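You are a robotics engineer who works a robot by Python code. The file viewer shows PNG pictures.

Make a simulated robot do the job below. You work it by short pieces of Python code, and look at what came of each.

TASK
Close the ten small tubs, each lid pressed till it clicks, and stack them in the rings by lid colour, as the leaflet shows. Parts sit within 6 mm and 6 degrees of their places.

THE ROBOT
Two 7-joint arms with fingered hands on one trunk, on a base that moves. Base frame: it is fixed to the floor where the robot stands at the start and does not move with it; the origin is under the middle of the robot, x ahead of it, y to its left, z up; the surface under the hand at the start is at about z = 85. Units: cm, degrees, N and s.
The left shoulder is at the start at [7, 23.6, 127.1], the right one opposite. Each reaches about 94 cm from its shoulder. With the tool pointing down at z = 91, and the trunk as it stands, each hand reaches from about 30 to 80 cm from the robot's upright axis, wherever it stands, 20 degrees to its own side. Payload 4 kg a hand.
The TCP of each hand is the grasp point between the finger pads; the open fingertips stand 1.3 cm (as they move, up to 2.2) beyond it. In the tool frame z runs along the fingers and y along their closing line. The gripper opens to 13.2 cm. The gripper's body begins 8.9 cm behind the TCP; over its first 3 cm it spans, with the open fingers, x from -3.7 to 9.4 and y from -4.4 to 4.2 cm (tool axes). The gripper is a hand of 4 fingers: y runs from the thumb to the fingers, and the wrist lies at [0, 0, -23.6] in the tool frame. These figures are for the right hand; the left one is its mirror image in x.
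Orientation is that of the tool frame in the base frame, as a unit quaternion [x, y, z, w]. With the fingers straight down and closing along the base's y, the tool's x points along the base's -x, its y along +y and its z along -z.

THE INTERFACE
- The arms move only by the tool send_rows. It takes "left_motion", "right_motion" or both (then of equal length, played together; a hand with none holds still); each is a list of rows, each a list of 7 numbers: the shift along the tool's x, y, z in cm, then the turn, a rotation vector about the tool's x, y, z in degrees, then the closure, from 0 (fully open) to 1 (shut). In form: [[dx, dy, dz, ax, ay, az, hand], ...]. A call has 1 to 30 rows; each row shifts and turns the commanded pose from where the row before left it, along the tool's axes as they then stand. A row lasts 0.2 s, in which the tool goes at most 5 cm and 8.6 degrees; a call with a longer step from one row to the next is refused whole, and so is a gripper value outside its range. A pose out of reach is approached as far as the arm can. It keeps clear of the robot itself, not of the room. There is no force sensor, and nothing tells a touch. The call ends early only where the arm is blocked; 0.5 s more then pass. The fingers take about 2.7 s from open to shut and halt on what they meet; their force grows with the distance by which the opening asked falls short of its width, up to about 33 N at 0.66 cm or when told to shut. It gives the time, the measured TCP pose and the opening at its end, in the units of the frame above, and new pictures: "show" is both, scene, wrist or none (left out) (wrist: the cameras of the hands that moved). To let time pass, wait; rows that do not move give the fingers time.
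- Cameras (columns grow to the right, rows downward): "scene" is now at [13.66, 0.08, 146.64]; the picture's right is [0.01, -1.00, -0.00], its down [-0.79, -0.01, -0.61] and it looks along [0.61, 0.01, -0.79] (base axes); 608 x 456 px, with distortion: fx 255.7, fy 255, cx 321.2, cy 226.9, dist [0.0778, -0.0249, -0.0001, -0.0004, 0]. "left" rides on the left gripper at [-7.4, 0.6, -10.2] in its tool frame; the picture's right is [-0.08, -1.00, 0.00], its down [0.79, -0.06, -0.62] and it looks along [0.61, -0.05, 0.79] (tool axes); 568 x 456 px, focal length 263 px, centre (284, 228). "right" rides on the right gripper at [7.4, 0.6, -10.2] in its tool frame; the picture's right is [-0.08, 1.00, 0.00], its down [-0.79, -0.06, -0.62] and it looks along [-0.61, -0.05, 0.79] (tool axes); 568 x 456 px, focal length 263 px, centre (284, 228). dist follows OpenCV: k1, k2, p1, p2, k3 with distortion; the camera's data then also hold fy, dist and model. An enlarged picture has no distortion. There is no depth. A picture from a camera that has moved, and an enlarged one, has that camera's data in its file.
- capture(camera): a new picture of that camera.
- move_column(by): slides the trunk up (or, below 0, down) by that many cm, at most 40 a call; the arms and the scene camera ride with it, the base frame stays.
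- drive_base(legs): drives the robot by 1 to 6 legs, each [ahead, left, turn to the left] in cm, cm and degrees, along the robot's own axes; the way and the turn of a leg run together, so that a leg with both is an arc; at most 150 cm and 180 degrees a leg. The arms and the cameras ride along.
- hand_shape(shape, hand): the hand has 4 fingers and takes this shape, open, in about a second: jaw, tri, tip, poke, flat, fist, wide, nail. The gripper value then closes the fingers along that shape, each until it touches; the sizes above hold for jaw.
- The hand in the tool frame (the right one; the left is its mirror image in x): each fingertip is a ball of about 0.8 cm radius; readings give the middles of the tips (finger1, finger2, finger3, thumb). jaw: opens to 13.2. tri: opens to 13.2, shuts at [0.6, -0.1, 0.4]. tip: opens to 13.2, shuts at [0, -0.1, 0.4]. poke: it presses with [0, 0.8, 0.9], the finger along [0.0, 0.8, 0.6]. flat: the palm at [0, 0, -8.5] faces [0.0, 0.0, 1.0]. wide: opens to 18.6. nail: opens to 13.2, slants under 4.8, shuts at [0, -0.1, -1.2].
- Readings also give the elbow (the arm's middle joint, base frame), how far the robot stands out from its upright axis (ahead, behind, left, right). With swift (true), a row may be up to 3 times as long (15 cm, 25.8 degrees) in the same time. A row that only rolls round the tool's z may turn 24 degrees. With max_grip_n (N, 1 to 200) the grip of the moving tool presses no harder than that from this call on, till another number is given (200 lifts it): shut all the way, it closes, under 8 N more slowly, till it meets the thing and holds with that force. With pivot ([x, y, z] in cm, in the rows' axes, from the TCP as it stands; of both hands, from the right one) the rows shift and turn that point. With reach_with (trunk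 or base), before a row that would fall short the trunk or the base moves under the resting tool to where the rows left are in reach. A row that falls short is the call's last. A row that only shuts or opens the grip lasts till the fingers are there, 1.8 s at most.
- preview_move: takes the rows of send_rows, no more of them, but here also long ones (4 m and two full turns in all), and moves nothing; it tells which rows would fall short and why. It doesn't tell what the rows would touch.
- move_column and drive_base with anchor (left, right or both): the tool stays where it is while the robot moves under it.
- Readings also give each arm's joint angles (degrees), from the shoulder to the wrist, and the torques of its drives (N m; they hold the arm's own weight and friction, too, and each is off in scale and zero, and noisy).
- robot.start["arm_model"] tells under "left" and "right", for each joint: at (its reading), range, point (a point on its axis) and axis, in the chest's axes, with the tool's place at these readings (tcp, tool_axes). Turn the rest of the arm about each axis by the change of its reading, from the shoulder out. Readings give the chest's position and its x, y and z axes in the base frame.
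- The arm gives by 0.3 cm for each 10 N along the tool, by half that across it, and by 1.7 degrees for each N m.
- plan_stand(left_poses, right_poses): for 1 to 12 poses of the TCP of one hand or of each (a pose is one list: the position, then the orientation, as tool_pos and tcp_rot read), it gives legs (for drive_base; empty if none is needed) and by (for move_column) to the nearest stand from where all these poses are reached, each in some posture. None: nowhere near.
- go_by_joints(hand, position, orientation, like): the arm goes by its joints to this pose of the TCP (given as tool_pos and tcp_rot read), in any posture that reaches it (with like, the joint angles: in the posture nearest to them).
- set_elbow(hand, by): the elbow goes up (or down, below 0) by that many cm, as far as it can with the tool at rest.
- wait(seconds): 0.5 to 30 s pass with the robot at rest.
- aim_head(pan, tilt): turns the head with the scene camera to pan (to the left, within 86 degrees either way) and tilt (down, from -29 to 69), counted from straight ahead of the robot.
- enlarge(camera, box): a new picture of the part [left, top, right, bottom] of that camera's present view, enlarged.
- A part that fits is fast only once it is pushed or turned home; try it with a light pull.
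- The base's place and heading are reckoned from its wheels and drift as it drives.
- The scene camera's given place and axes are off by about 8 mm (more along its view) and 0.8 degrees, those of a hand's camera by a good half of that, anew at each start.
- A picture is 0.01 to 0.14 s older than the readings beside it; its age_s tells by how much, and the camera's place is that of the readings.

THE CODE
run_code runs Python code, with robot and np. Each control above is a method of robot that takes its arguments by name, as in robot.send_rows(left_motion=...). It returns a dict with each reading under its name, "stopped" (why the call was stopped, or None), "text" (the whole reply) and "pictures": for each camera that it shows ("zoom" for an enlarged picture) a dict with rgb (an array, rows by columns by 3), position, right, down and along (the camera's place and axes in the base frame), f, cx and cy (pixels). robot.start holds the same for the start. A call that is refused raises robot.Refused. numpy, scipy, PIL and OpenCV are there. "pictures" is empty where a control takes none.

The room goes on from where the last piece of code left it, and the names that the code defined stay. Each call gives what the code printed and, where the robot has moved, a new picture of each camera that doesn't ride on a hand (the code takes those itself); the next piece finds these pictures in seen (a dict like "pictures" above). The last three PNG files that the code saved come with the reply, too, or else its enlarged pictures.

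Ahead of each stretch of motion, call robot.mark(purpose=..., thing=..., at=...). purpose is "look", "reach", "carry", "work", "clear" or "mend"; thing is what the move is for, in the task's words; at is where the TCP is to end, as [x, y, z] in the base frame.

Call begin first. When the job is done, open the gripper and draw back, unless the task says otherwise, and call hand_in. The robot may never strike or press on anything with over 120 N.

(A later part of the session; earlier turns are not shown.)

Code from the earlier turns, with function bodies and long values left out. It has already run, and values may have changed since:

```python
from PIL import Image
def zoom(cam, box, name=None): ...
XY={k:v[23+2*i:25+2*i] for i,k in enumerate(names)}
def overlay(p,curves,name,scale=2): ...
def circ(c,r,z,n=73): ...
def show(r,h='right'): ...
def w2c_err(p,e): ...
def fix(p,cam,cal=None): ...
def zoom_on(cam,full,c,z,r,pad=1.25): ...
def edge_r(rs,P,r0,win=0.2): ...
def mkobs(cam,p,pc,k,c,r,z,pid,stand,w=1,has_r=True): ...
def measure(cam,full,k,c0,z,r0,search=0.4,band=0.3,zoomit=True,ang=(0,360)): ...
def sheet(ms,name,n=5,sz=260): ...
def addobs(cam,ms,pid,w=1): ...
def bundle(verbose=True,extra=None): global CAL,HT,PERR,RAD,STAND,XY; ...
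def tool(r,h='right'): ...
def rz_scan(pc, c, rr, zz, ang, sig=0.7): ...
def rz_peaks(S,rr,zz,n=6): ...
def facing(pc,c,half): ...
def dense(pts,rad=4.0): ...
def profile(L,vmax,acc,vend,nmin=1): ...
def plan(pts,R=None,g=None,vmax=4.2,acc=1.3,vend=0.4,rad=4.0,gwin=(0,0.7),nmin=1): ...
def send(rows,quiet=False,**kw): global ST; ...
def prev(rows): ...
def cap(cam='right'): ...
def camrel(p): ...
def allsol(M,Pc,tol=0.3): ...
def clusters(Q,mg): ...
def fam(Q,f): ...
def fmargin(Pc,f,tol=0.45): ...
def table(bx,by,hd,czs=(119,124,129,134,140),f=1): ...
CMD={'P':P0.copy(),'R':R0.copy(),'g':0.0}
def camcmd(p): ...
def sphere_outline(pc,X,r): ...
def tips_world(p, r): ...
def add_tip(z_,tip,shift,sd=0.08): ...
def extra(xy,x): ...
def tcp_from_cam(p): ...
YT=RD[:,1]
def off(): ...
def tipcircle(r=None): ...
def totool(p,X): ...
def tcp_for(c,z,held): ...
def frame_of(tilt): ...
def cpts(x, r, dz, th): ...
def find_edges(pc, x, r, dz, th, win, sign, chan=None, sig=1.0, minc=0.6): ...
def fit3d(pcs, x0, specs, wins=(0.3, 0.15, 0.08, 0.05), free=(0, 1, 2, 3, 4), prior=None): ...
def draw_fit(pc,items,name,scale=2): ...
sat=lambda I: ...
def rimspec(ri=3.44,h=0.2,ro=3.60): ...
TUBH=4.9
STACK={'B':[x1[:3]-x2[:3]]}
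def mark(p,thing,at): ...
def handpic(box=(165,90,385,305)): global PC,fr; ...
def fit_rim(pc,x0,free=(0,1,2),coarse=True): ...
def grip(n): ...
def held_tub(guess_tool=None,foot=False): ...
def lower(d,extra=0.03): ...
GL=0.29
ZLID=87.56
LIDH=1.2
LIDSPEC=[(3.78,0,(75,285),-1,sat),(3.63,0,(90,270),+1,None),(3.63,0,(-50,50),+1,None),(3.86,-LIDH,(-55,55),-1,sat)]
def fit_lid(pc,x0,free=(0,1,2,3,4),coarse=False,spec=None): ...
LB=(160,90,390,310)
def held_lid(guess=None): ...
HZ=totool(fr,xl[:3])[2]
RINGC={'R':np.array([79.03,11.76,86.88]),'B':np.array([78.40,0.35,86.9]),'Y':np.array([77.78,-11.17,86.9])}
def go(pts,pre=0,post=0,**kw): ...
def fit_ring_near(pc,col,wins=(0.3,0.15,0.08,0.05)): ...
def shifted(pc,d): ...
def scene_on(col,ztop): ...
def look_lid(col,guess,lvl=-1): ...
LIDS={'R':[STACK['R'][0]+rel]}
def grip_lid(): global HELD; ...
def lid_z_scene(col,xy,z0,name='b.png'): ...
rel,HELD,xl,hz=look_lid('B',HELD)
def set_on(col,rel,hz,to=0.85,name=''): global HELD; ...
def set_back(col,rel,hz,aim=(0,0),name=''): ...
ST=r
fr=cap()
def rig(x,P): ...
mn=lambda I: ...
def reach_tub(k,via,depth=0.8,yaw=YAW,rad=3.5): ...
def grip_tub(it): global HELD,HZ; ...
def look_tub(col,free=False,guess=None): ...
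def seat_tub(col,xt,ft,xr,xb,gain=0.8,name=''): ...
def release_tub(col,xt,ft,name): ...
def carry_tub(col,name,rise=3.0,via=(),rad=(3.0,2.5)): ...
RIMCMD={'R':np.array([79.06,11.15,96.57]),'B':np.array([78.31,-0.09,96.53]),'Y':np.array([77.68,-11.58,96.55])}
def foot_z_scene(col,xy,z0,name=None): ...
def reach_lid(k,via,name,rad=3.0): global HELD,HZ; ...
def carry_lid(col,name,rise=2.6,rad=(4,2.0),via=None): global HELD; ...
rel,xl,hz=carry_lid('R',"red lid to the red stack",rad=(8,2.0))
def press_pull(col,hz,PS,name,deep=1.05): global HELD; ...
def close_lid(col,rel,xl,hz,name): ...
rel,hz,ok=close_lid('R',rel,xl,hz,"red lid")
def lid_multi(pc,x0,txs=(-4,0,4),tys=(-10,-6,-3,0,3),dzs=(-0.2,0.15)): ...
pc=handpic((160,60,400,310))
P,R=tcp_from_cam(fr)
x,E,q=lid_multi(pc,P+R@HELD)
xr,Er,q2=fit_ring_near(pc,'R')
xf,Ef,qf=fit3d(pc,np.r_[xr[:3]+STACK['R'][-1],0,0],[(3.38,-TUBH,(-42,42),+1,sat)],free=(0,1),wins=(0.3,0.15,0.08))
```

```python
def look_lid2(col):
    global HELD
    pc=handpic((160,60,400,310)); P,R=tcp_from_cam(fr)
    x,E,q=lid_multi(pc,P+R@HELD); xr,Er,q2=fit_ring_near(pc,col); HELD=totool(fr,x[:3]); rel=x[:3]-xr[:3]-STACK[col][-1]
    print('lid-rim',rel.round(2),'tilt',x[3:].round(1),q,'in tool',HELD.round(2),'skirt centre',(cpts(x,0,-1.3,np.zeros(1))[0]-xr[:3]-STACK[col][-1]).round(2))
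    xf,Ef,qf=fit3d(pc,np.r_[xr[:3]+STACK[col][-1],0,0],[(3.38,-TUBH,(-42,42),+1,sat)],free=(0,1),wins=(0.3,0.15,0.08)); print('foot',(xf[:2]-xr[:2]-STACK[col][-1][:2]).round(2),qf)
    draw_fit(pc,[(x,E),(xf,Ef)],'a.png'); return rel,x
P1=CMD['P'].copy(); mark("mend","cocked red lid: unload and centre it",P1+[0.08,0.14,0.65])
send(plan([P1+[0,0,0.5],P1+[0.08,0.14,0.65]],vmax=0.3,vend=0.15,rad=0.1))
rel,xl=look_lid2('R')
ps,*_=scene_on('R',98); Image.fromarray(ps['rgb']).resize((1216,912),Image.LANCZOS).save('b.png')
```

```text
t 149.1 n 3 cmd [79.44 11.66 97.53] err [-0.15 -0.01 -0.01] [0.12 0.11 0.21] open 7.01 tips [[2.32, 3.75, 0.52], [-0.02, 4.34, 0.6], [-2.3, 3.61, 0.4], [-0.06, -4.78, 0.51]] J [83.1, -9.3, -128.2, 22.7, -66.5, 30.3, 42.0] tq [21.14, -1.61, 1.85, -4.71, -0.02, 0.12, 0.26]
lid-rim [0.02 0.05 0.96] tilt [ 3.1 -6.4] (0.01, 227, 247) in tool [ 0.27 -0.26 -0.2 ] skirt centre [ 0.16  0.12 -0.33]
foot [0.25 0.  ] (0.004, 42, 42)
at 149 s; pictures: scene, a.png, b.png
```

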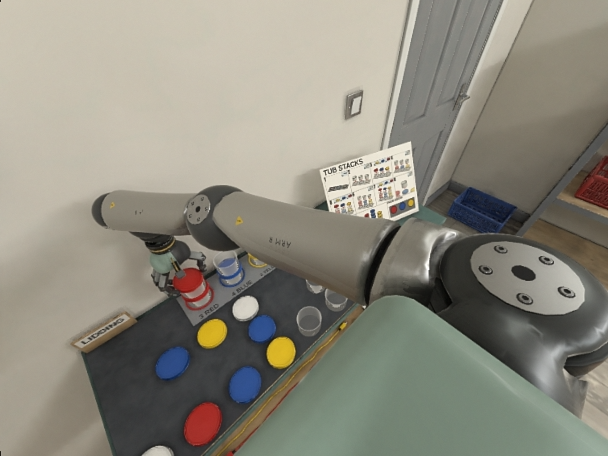

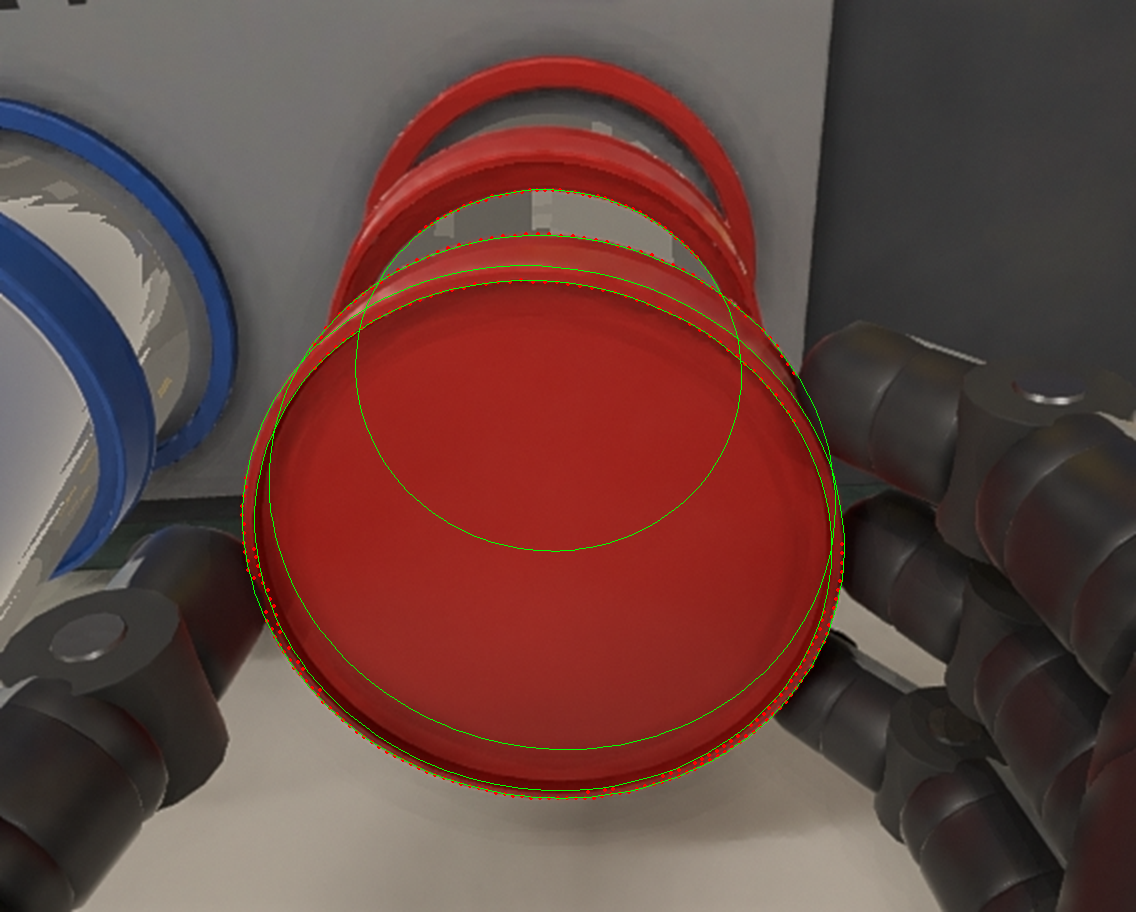

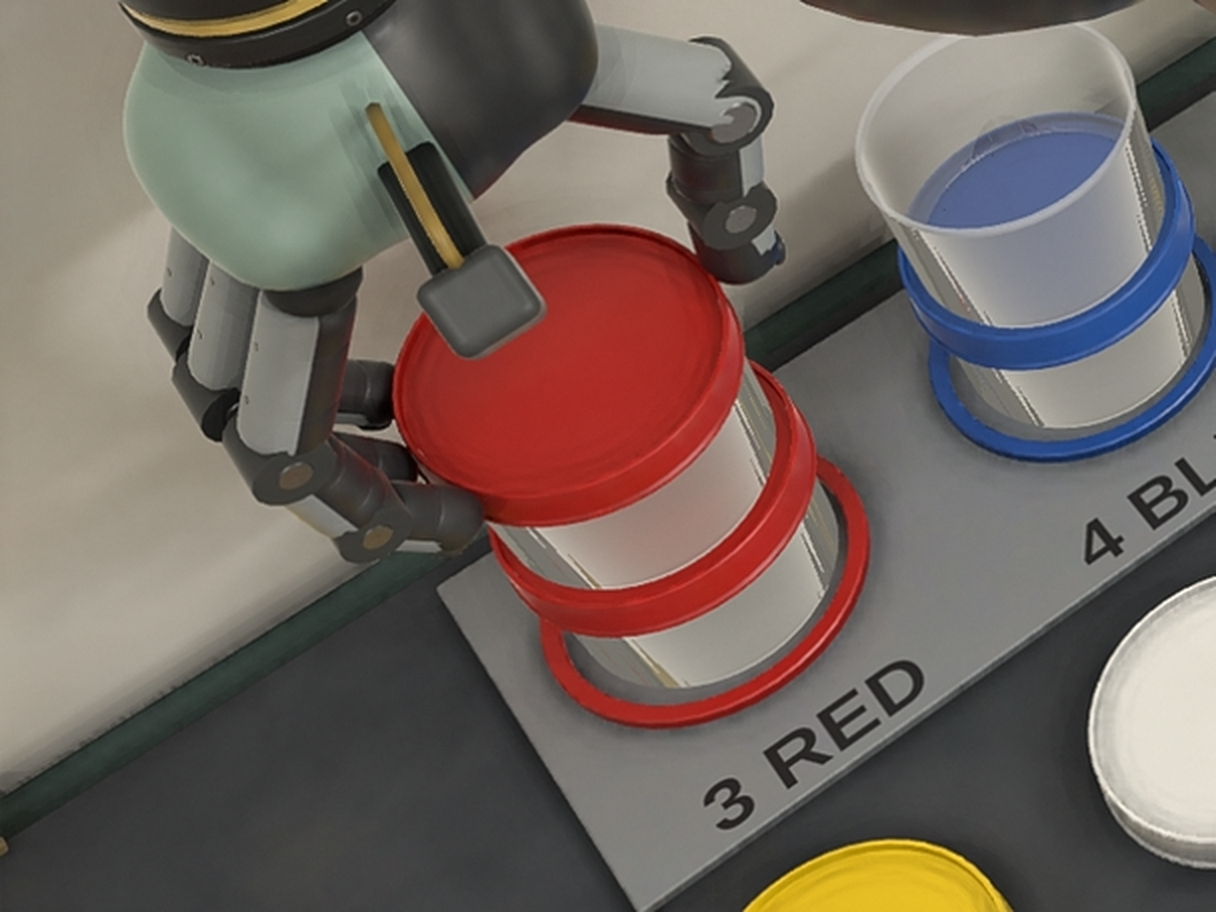

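```python
mark("mend","level the red lid on the tub",CMD['P']-[0,0,0.75])
send(plan([CMD['P']-[0,0,0.75]],vmax=0.25,vend=0.15))
rel,xl=look_lid2('R')
ps,*_=scene_on('R',98); Image.fromarray(ps['rgb']).resize((1216,912),Image.LANCZOS).save('b.png')
```

```text
t 150.1 n 4 cmd [79.44 11.66 96.78] err [-0.2  -0.32  0.24] [-0.23 -0.11  0.21] open 6.95 tips [[2.32, 3.75, 0.52], [-0.02, 4.34, 0.6], [-2.3, 3.61, 0.4], [-0.06, -4.78, 0.51]] J [82.4, -10.1, -130.7, 21.4, -65.3, 32.3, 42.7] tq [18.35, -1.76, 1.6, -4.13, 0.15, 0.2, 0.28]
lid-rim [-0.    0.    0.57] tilt [ 2.4 -1.3] (0.009, 210, 228) in tool [ 0.25 -0.25 -0.27] skirt centre [ 0.03  0.06 -0.73]
foot [0.19 0.02] (0.005, 42, 42)
at 150 s; pictures: scene, a.png, b.png
```

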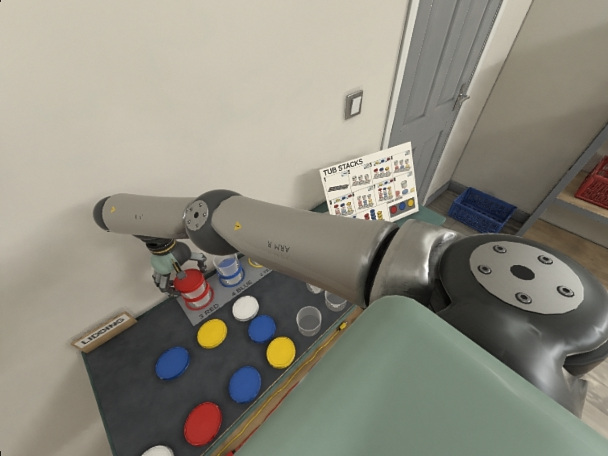

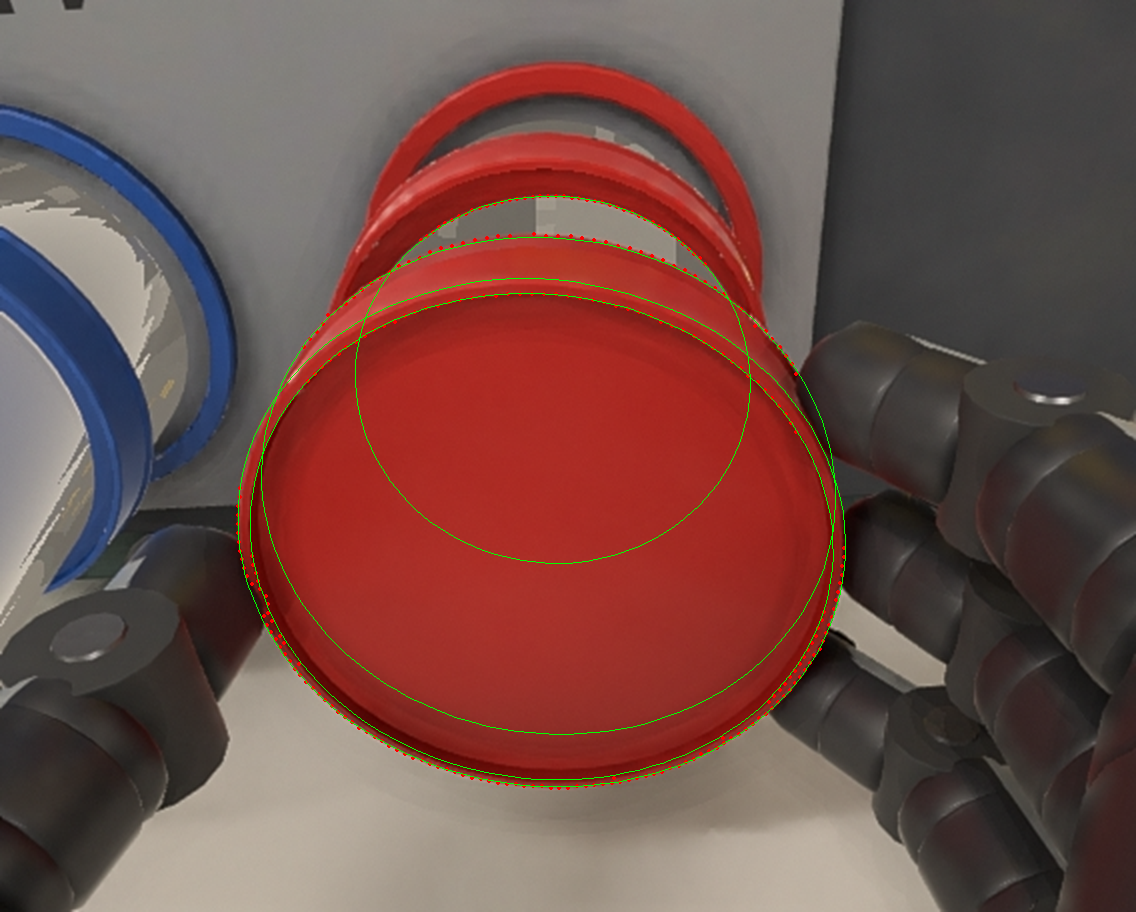

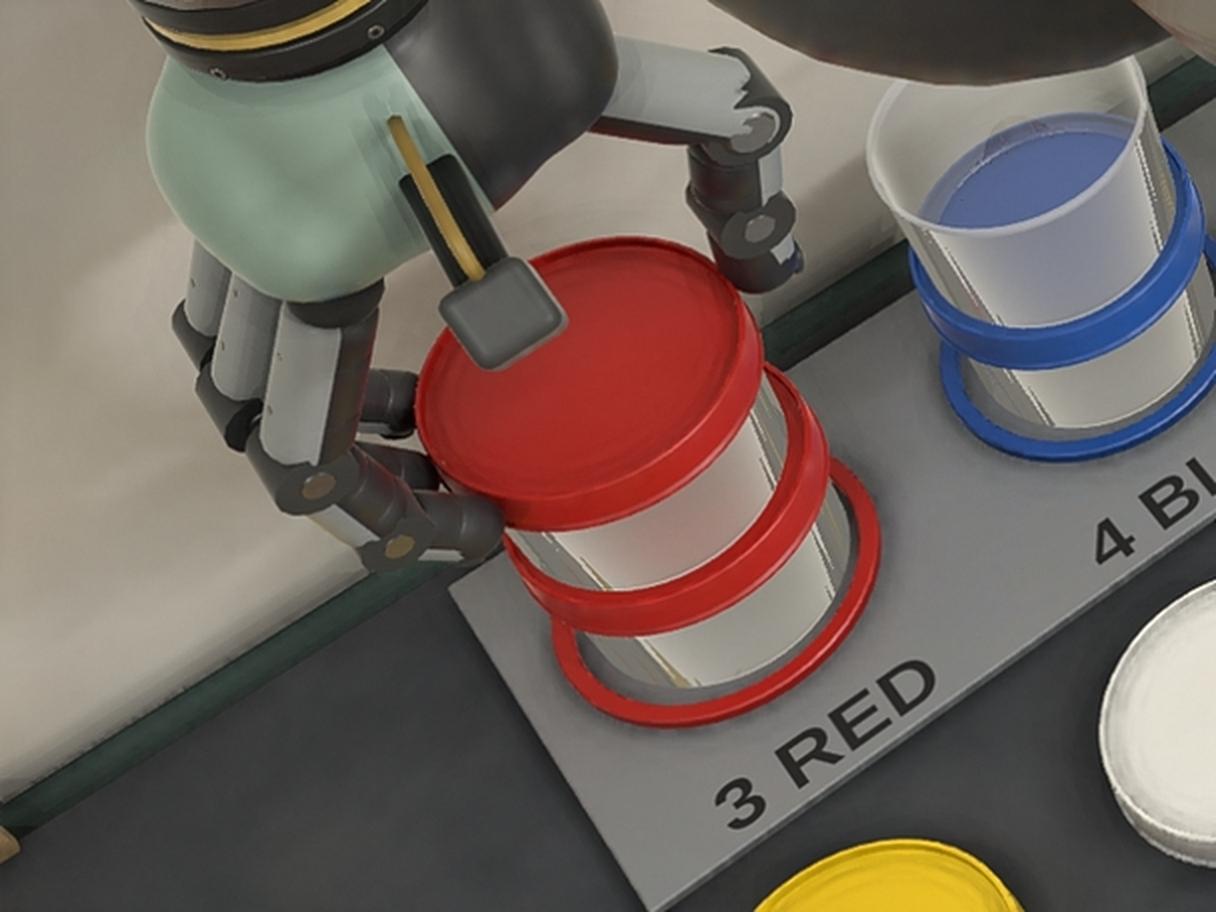

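```python
PS=CMD['P']+[0,0,0.05]
mark("work","press the red lid till it clicks",PS-[0,0,1.05])
send(plan([CMD['P']-[0,0,0.4]],vmax=0.25,vend=0.15))
rel,hz,ok=press_pull('R',0.55,PS,"red lid"); print('fast:',ok)
```

```text
t 150.8 n 2 cmd [79.44 11.66 96.38] err [-0.14 -0.16  0.39] [-0.23 -0.11  0.21] open 6.94 tips [[2.32, 3.75, 0.52], [-0.02, 4.34, 0.6], [-2.3, 3.61, 0.4], [-0.06, -4.78, 0.51]] J [82.0, -10.5, -131.7, 20.8, -64.8, 33.1, 43.2] tq [18.21, -1.6, 2.05, -3.57, 0.25, 0.11, 0.23]
t 151.8 n 4 cmd [79.44 11.66 95.78] err [-0.12 -0.12  0.78] [-0.12 -0.23  0.09] open 6.75 tips [[2.36, 3.62, 0.54], [-0.02, 4.34, 0.6], [-2.3, 3.61, 0.4], [-0.03, -4.72, 0.28]] J [81.6, -11.1, -134.0, 19.9, -63.4, 35.1, 44.2] tq [13.92, -1.09, 1.02, -2.91, 0.37, -0.24, 0.27]
hand: lid-rim [0.08 0.08 0.35] tilt [ 0.5 -1.2] in tool [ 0.2  -0.24 -0.47] (0.008, 179, 185) (0.006, 106, 106) off [-0.11 -0.13  0.68]
scene: lid top above rim (all, near, far) [0.53 0.52 0.54] ((0.009, 97, 109), array([0.2 , 0.12, 0.  ]))
foot pressed -4.68 (0.008, 38, 40)
t 152.7 n 3 cmd [79.44 11.66 97.43] err [-0.24 -0.32  0.03] [-0.12 -0.11  0.09] open 6.75 tips [[2.28, 3.83, 0.47], [-0.02, 4.34, 0.6], [-2.3, 3.61, 0.4], [-0.03, -4.72, 0.28]] J [83.1, -8.8, -127.2, 23.3, -66.8, 29.2, 41.8] tq [21.11, -1.56, 1.87, -4.37, 0.19, 0.18, 0.25]
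hand: lid-rim [0.12 0.03 1.18] tilt [ 0.4 -0.3] in tool [ 0.18 -0.22 -0.43] (0.007, 187, 189) (0.004, 89, 89) off [-0.08 -0.32 -0.11]
scene: lid top above rim (all, near, far) [1.27 1.21 1.31] ((0.031, 51, 108), array([0.21, 0.14, 0.  ]))
lid rose 0.73 foot rose 0.75 (0.011, 34, 40)
fast: True
at 153 s; pictures: scene, a.png, b.png, c.png
```

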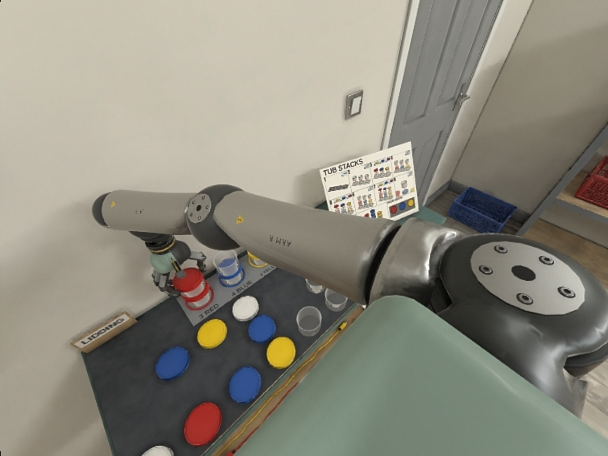

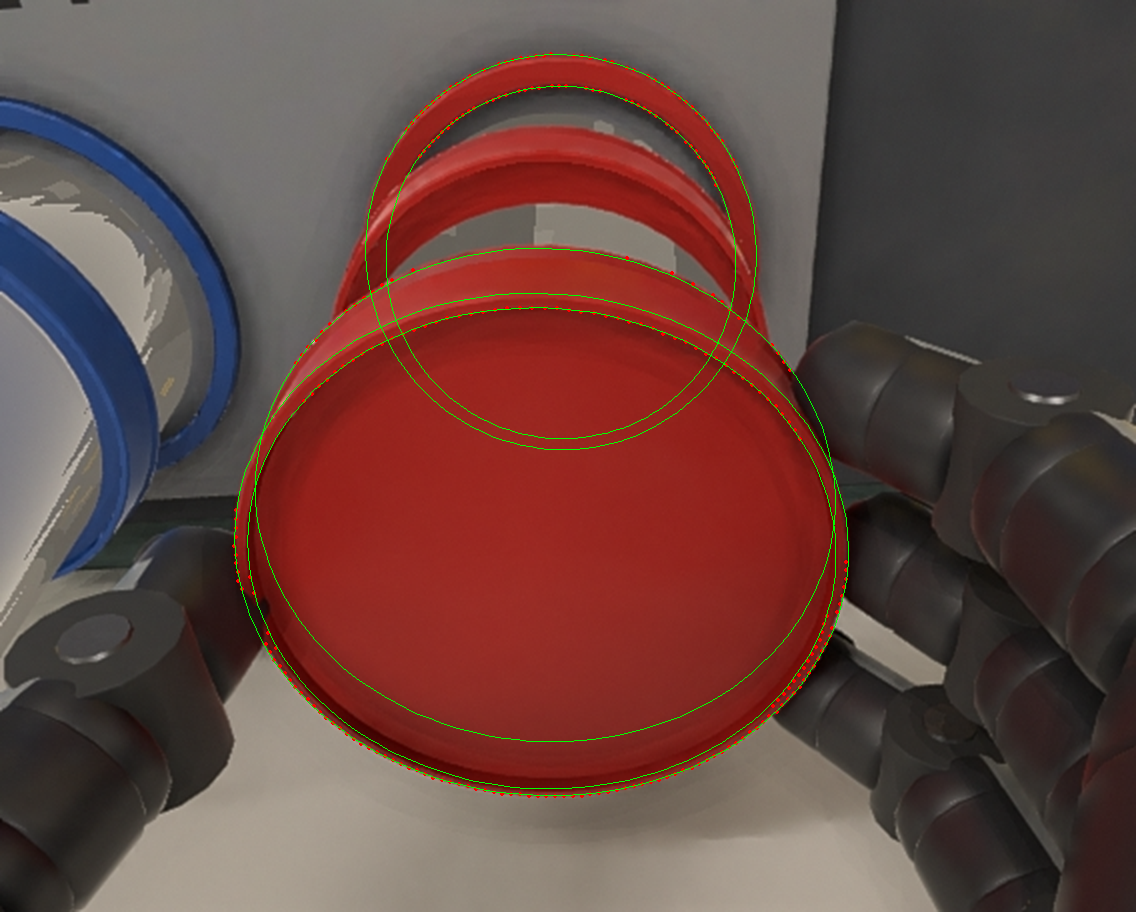

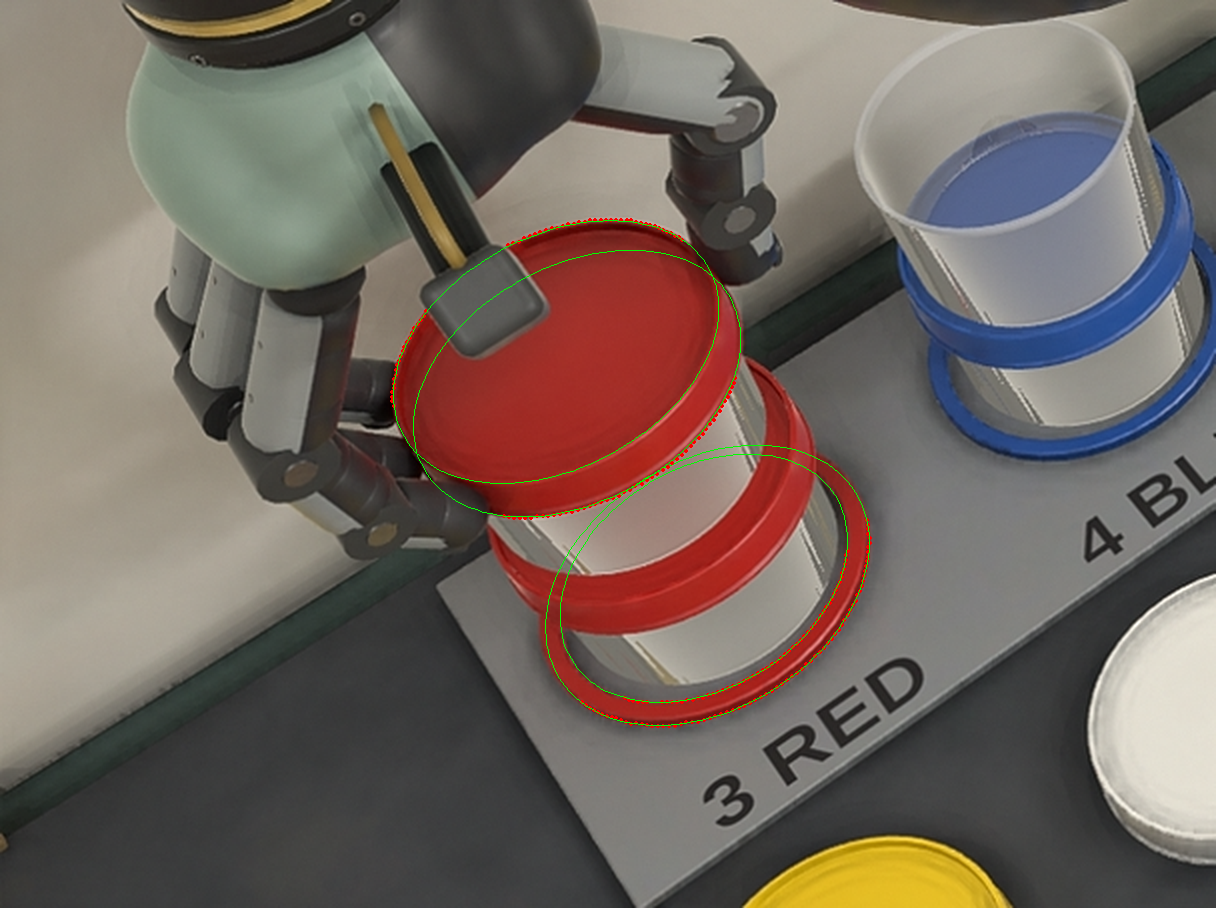

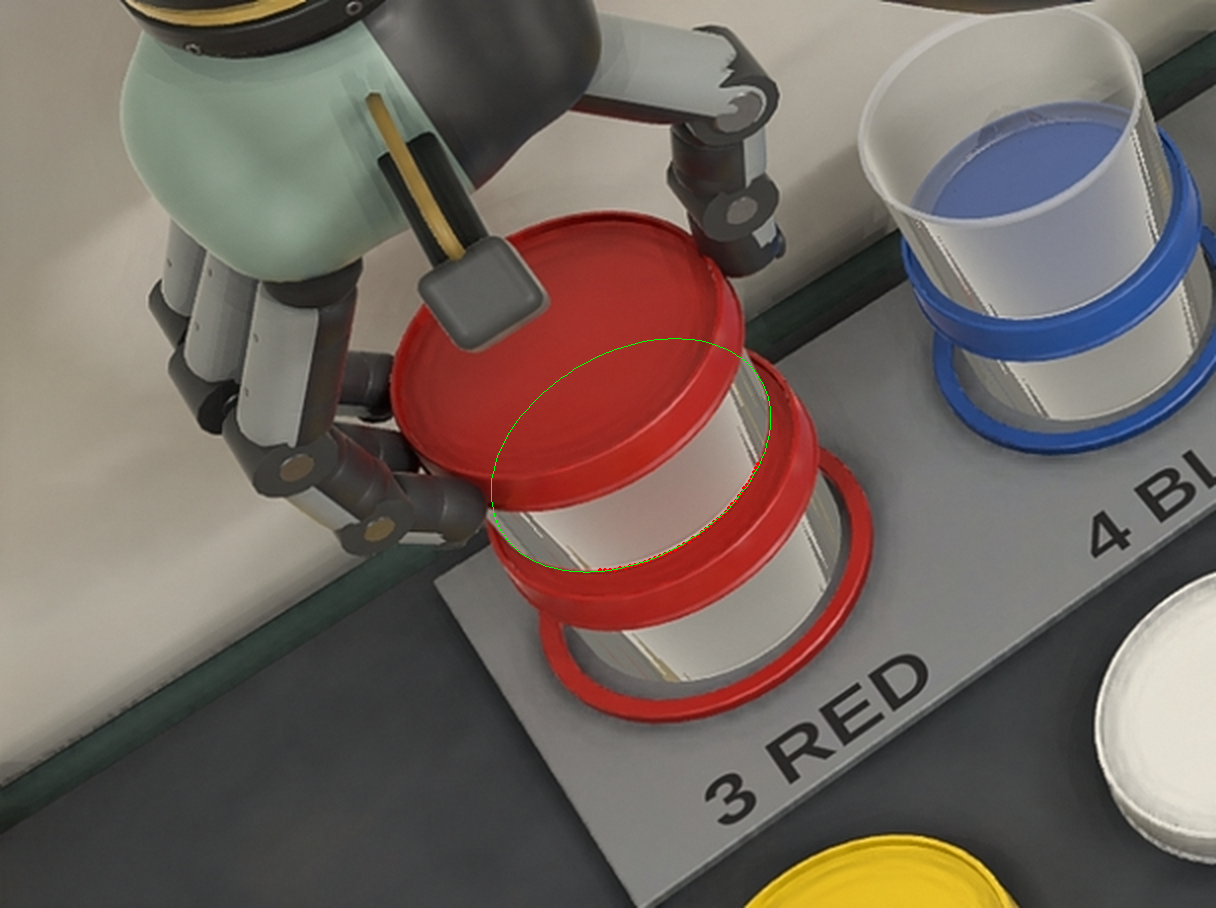

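```python
def aim_for(col): return 0.7*LIDS[col][-1][:2]
set_back('R',rel,hz,aim=aim_for('R'),name="closed red tub")
reach_lid('B3',[CMD['P']+[0,0,4.0]],"blue lid",rad=[2.0,4.0]); grip_lid()
rel,xl,hz=carry_lid('B',"blue lid to the blue stack",rad=(8,2.0))
def centre_lid(col,rel,xl,hz,name):
    global HELD
    for i in range(3):
        if np.linalg.norm(rel[:2])<0.085: break
        assert np.linalg.norm(rel[:2])<0.6 and np.abs(xl[3:]).max()<2.5
        d=np.r_[-rel[:2]*0.8,-max(hz-1.72,0)]; mark("carry",name,CMD['P']+d); print('centre by',d.round(2))
        send(plan([CMD['P']+d],vmax=0.3,vend=0.15,nmin=2))
        rel,HELD,xl,hz=look_lid(col,HELD)
    return rel,xl,hz
rel,xl,hz=centre_lid('B',rel,xl,hz,"blue lid over the tub")
```

```text
set back by [-0.08  0.   -0.83]
t 155.0 n 1 cmd [79.36 11.66 96.61] err [-0.21 -0.1   0.17] [0.   0.   0.09] open 9.37 tips [[2.31, 5.4, 0.61], [0.09, 5.52, 0.54], [-2.38, 5.51, 0.51], [-0.03, -5.73, 0.4]] J [82.2, -9.3, -128.3, 22.4, -65.8, 29.9, 42.1] tq [21.05, -1.9, 1.97, -4.33, 0.09, 0.08, 0.22]
hand: lid-rim [-0.13  0.09  0.58] tilt [ 0.1 -1.4] in tool [ 0.21 -0.19 -0.46] (0.008, 188, 202) (0.008, 108, 108) off [-0.19 -0.17  0.09]
scene: lid top above rim (all, near, far) [0.64 0.62 0.65] ((0.01, 97, 110), array([0.19, 0.13, 0.  ]))
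closed at [-0.11 -0.03 10.2 ] height 0.64 tilt [ 0.1 -1.4]
t 157.8 n 12 cmd [56.26  4.36 87.56] err [-0.53 -0.41  0.21] [-0.   -0.11  0.09] open 9.35 tips [[2.31, 5.4, 0.61], [0.09, 5.52, 0.54], [-2.38, 5.51, 0.51], [-0.03, -5.73, 0.4]] J [75.5, 32.1, -112.7, 97.8, -61.0, -16.3, 65.1] tq [14.89, 0.42, 5.53, 1.13, 0.23, 0.07, 0.2]
lid on mat [55.91  4.26 87.62 -0.03  0.28] (0.009, 273, 289) in tool [-0.11  0.29  0.09] off [-0.48 -0.38  0.15]
t 160.1 n 1 cmd [56.26  4.36 87.56] err [-0.17 -0.23  0.03] [-0.   -0.11  0.09] open 6.88 tips [[2.36, 3.58, 0.5], [0.02, 4.31, 0.53], [-2.27, 3.67, 0.51], [0.02, -4.93, 0.27]] J [75.5, 31.8, -112.6, 97.1, -61.0, -16.1, 64.8] tq [15.66, -0.38, 5.84, 1.44, 0.15, 0.16, 0.23]
tipcircle (array([-0.03, -0.33,  4.6 ]), array([-0.02,  0.04, -0.02,  0.  ]))
held lid [56.15  3.77 87.59 -0.03  0.32] (0.008, 254, 263) in tool [-0.08 -0.32  0.  ] tips [-0.03 -0.33  4.6 ]
t 164.0 n 14 cmd [78.22  0.24 98.58] err [-0.26 -0.19  0.12] [-0.   -0.11  0.09] open 6.86 tips [[2.34, 3.65, 0.54], [0.02, 4.31, 0.53], [-2.27, 3.67, 0.51], [0.02, -4.93, 0.27]] J [87.8, 13.3, -116.7, 47.2, -67.6, 16.2, 38.8] tq [20.93, -0.66, 4.27, -2.54, 0.0, 0.09, 0.25]
hand: lid-rim [-0.12 -0.03  1.8 ] tilt [-0.1 -0.1] in tool [-0.14 -0.35  0.14] (0.008, 170, 184) (0.009, 79, 79) off [-0.12 -0.33  0.03]
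scene: lid top above rim (all, near, far) [1.88 1.89 1.87] ((0.02, 82, 101), array([0.11, 0.09, 0.  ]))
centre by [ 0.1   0.03 -0.16]
t 164.7 n 2 cmd [78.31  0.27 98.42] err [-0.18 -0.28  0.19] [-0.   -0.11  0.09] open 6.86 tips [[2.34, 3.65, 0.54], [0.02, 4.31, 0.53], [-2.27, 3.67, 0.51], [0.02, -4.93, 0.27]] J [87.6, 12.9, -116.9, 46.3, -67.6, 16.6, 38.5] tq [20.59, -1.14, 3.93, -2.75, 0.08, 0.09, 0.22]
hand: lid-rim [-0.08  0.02  1.78] tilt [-0.  0.] in tool [-0.14 -0.35  0.14] (0.009, 175, 185) (0.011, 73, 73) off [-0.33 -0.18  0.17]
scene: lid top above rim (all, near, far) [1.79 1.8  1.77] ((0.008, 92, 103), array([0.11, 0.08, 0.  ]))
centre by [ 0.07 -0.02 -0.07]
t 165.2 n 2 cmd [78.38  0.25 98.36] err [-0.25 -0.19  0.16] [-0.   -0.11  0.09] open 6.86 tips [[2.34, 3.65, 0.54], [0.02, 4.31, 0.53], [-2.27, 3.67, 0.51], [0.02, -4.93, 0.27]] J [87.4, 12.4, -117.1, 45.3, -67.5, 17.0, 38.2] tq [21.11, -1.19, 3.92, -2.79, 0.13, 0.14, 0.22]
hand: lid-rim [ 0.05 -0.02  1.62] tilt [-0.1 -0. ] in tool [-0.14 -0.35  0.15] (0.007, 164, 176) (0.011, 79, 79) off [-0.17 -0.16  0.08]
scene: lid top above rim (all, near, far) [1.71 1.71 1.7 ] ((0.008, 89, 102), array([0.11, 0.08, 0.  ]))
at 165 s; pictures: scene, c.png, a.png, b.png
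```

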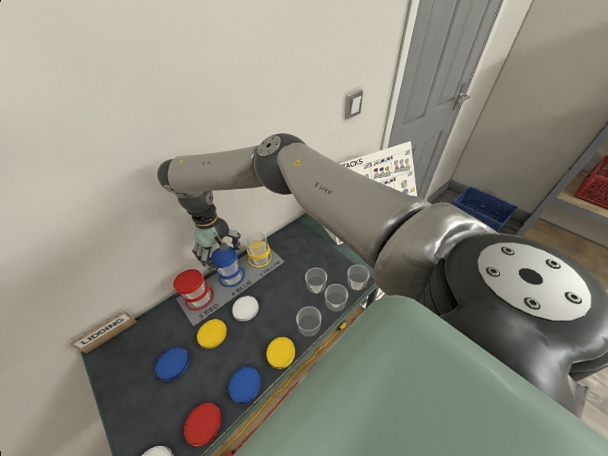

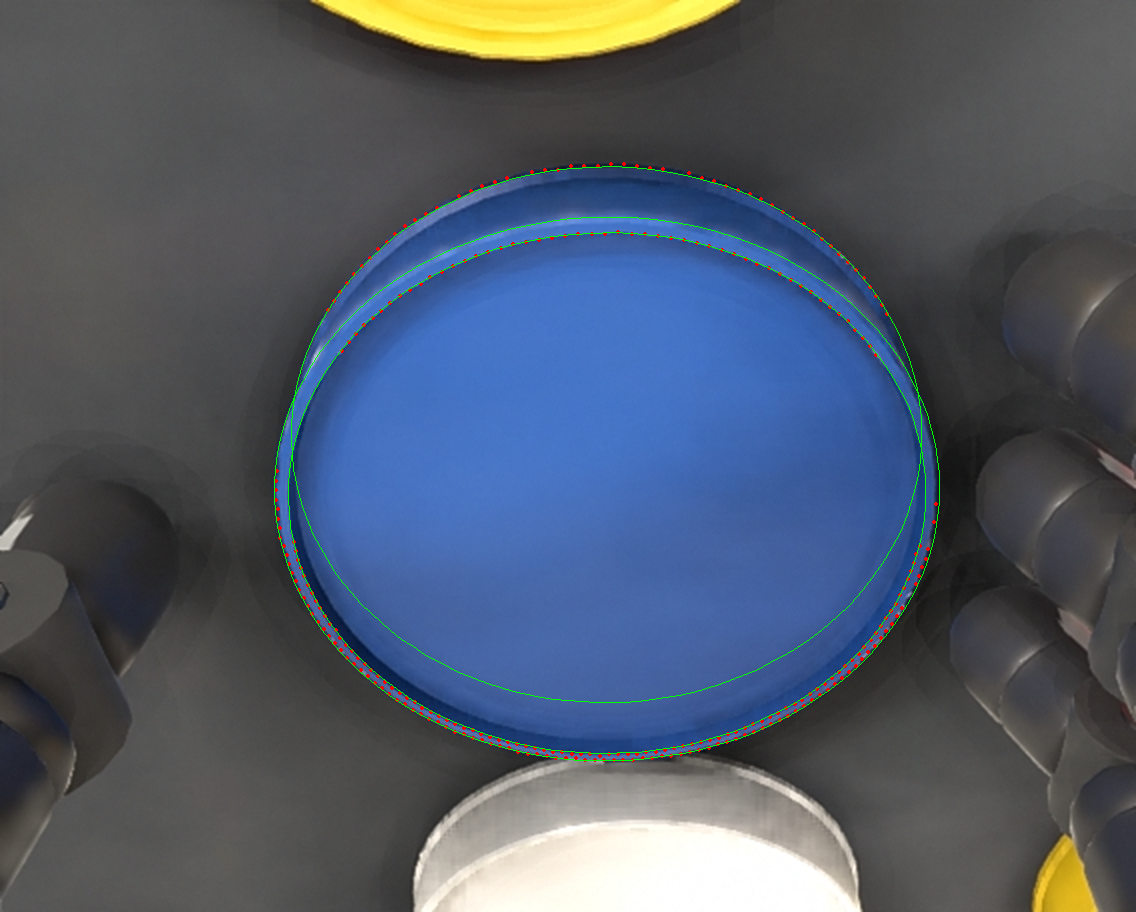

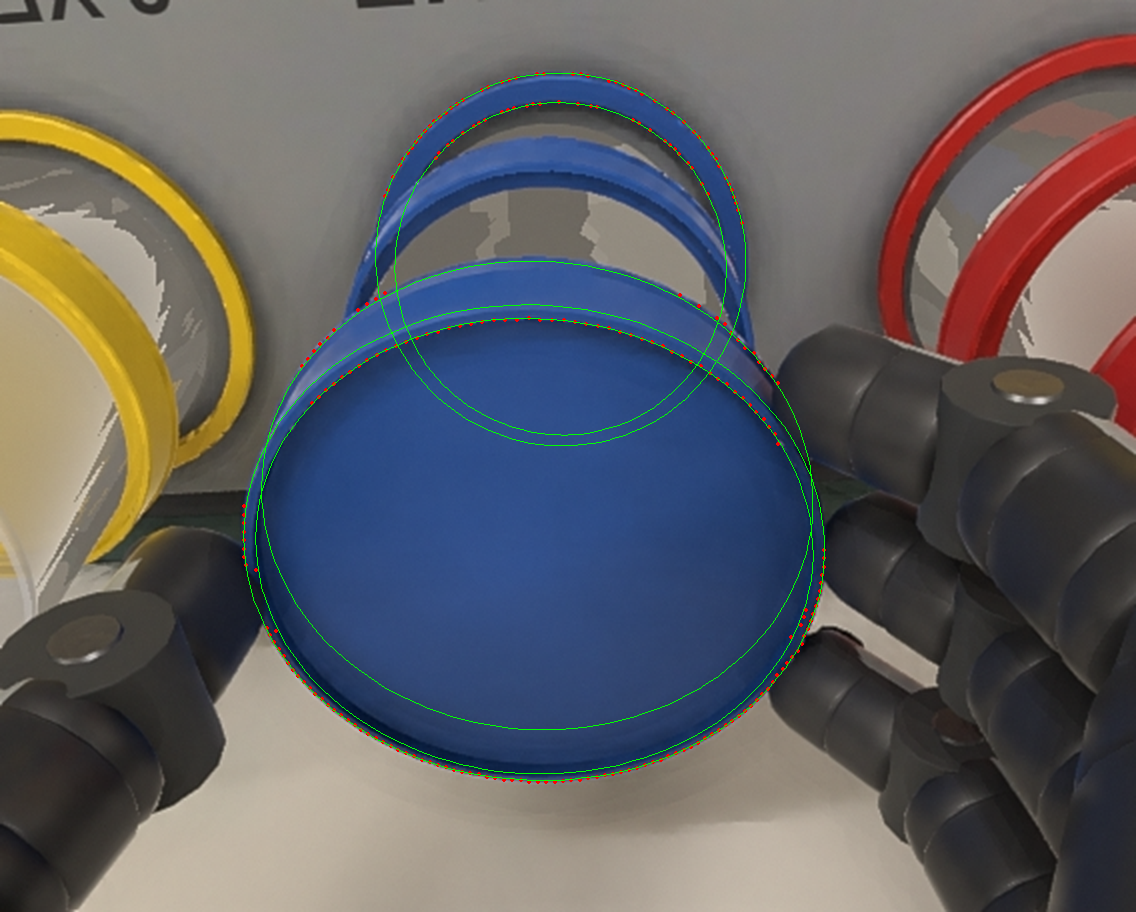

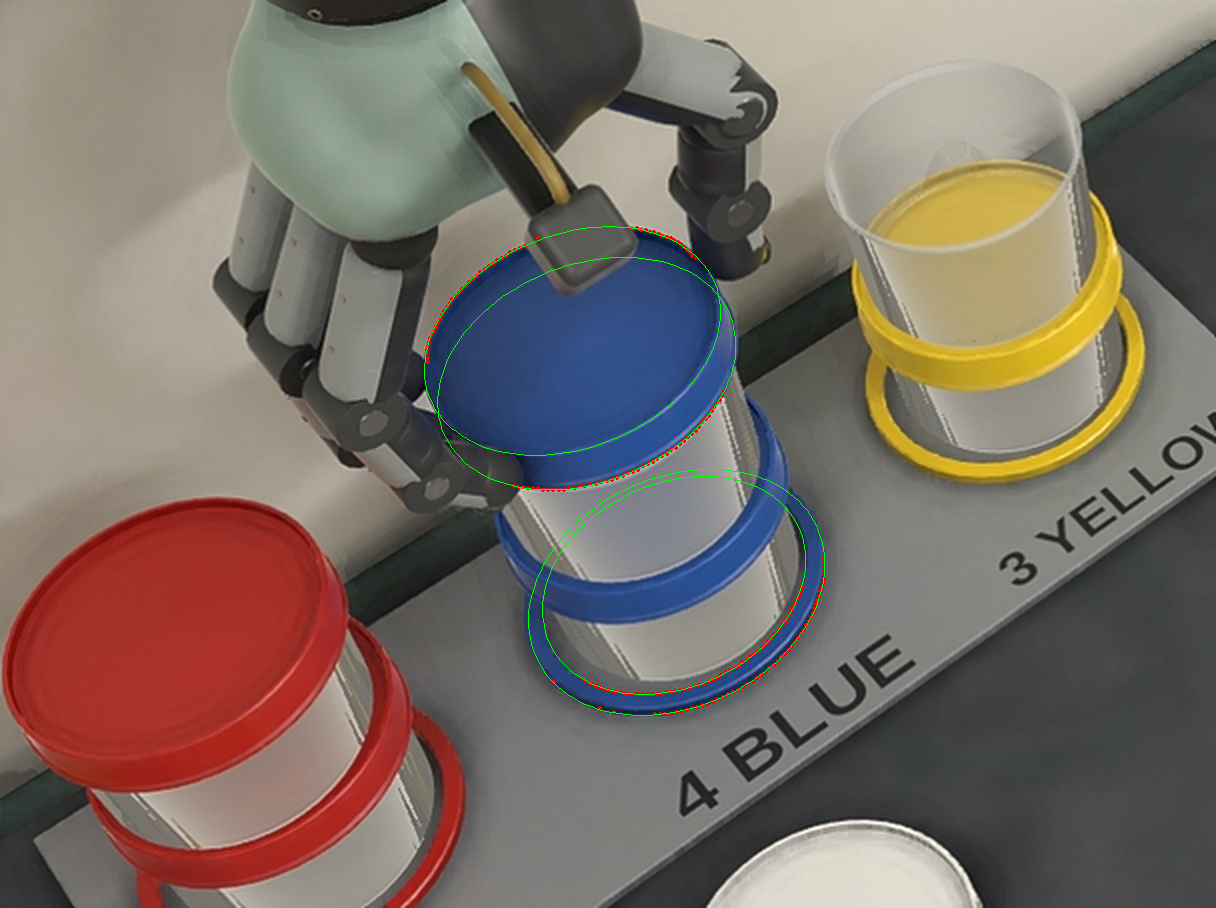

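```python
SCN=[(3.78,0,(100,260),-1,sat),(3.86,-1.42,(-75,75),-1,sat)]
def stack_scene(col,name=None,ntop=None):
    n=len(LIDS[col]); ps,ring,sh,q=scene_on(col,RINGC[col][2]+LIDS[col][-1][2]); items=[ring]; out=[]
    for i,L in enumerate(LIDS[col]):
        x0=np.r_[RINGC[col]+L,0,0]; top=(i==n-1) and len(STACK[col])==n
        x,E,q=fit3d(ps,x0,SCN if top else SCN[1:],free=(2,),wins=(0.3,0.15,0.1))
        if top:
            xn,_,_=fit3d(ps,x,SCN[1:],free=(2,),wins=(0.15,0.08)); xf,_,_=fit3d(ps,x,SCN[:1],free=(2,),wins=(0.15,0.08)); out.append(('near/far',round(xn[2]-RINGC[col][2],2),round(xf[2]-RINGC[col][2],2)))
        xy,_,qq=fit3d(ps,np.r_[x0[:2],RINGC[col][2]+5.12*(i+1),0,0],SCN if top else SCN[1:],free=(0,1),wins=(0.3,0.15,0.1))
        xs,Es,qs=fit3d(ps,np.r_[x0[:2],RINGC[col][2]+5.12*i-0.12,0,0],[(3.38,0,(-45,45),+1,sat) if i else (3.38,0,(-45,45),-1,None)],free=(2,),wins=(0.3,0.15,0.08))
        items+=[(x,E),(xs,Es)]; out.append((i,'z',round(x[2]-RINGC[col][2],2),'xy at nominal z',(xy[:2]-RINGC[col][:2]).round(2).tolist(),'foot z',round(xs[2]-RINGC[col][2],2),'lid-foot',round(x[2]-xs[2],2),q))
    if name: draw_fit(ps,items,name)
    for o in out: print(col,*o)
    return ps
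ps=stack_scene('R','a.png'); Image.fromarray(ps['rgb']).resize((1216,912),Image.LANCZOS).save('b.png')
zoom('right',[380,90,568,330],'c.png');
```

```text
R 0 z 5.2 xy at nominal z [0.04, -0.14] foot z 0.03 lid-foot 5.17 (0.002, 64, 67)
R near/far 10.32 10.37
R 1 z 10.35 xy at nominal z [-0.01, -0.03] foot z 5.13 lid-foot 5.22 (0.015, 126, 153)
at 165 s; pictures: a.png, b.png, c.png
```

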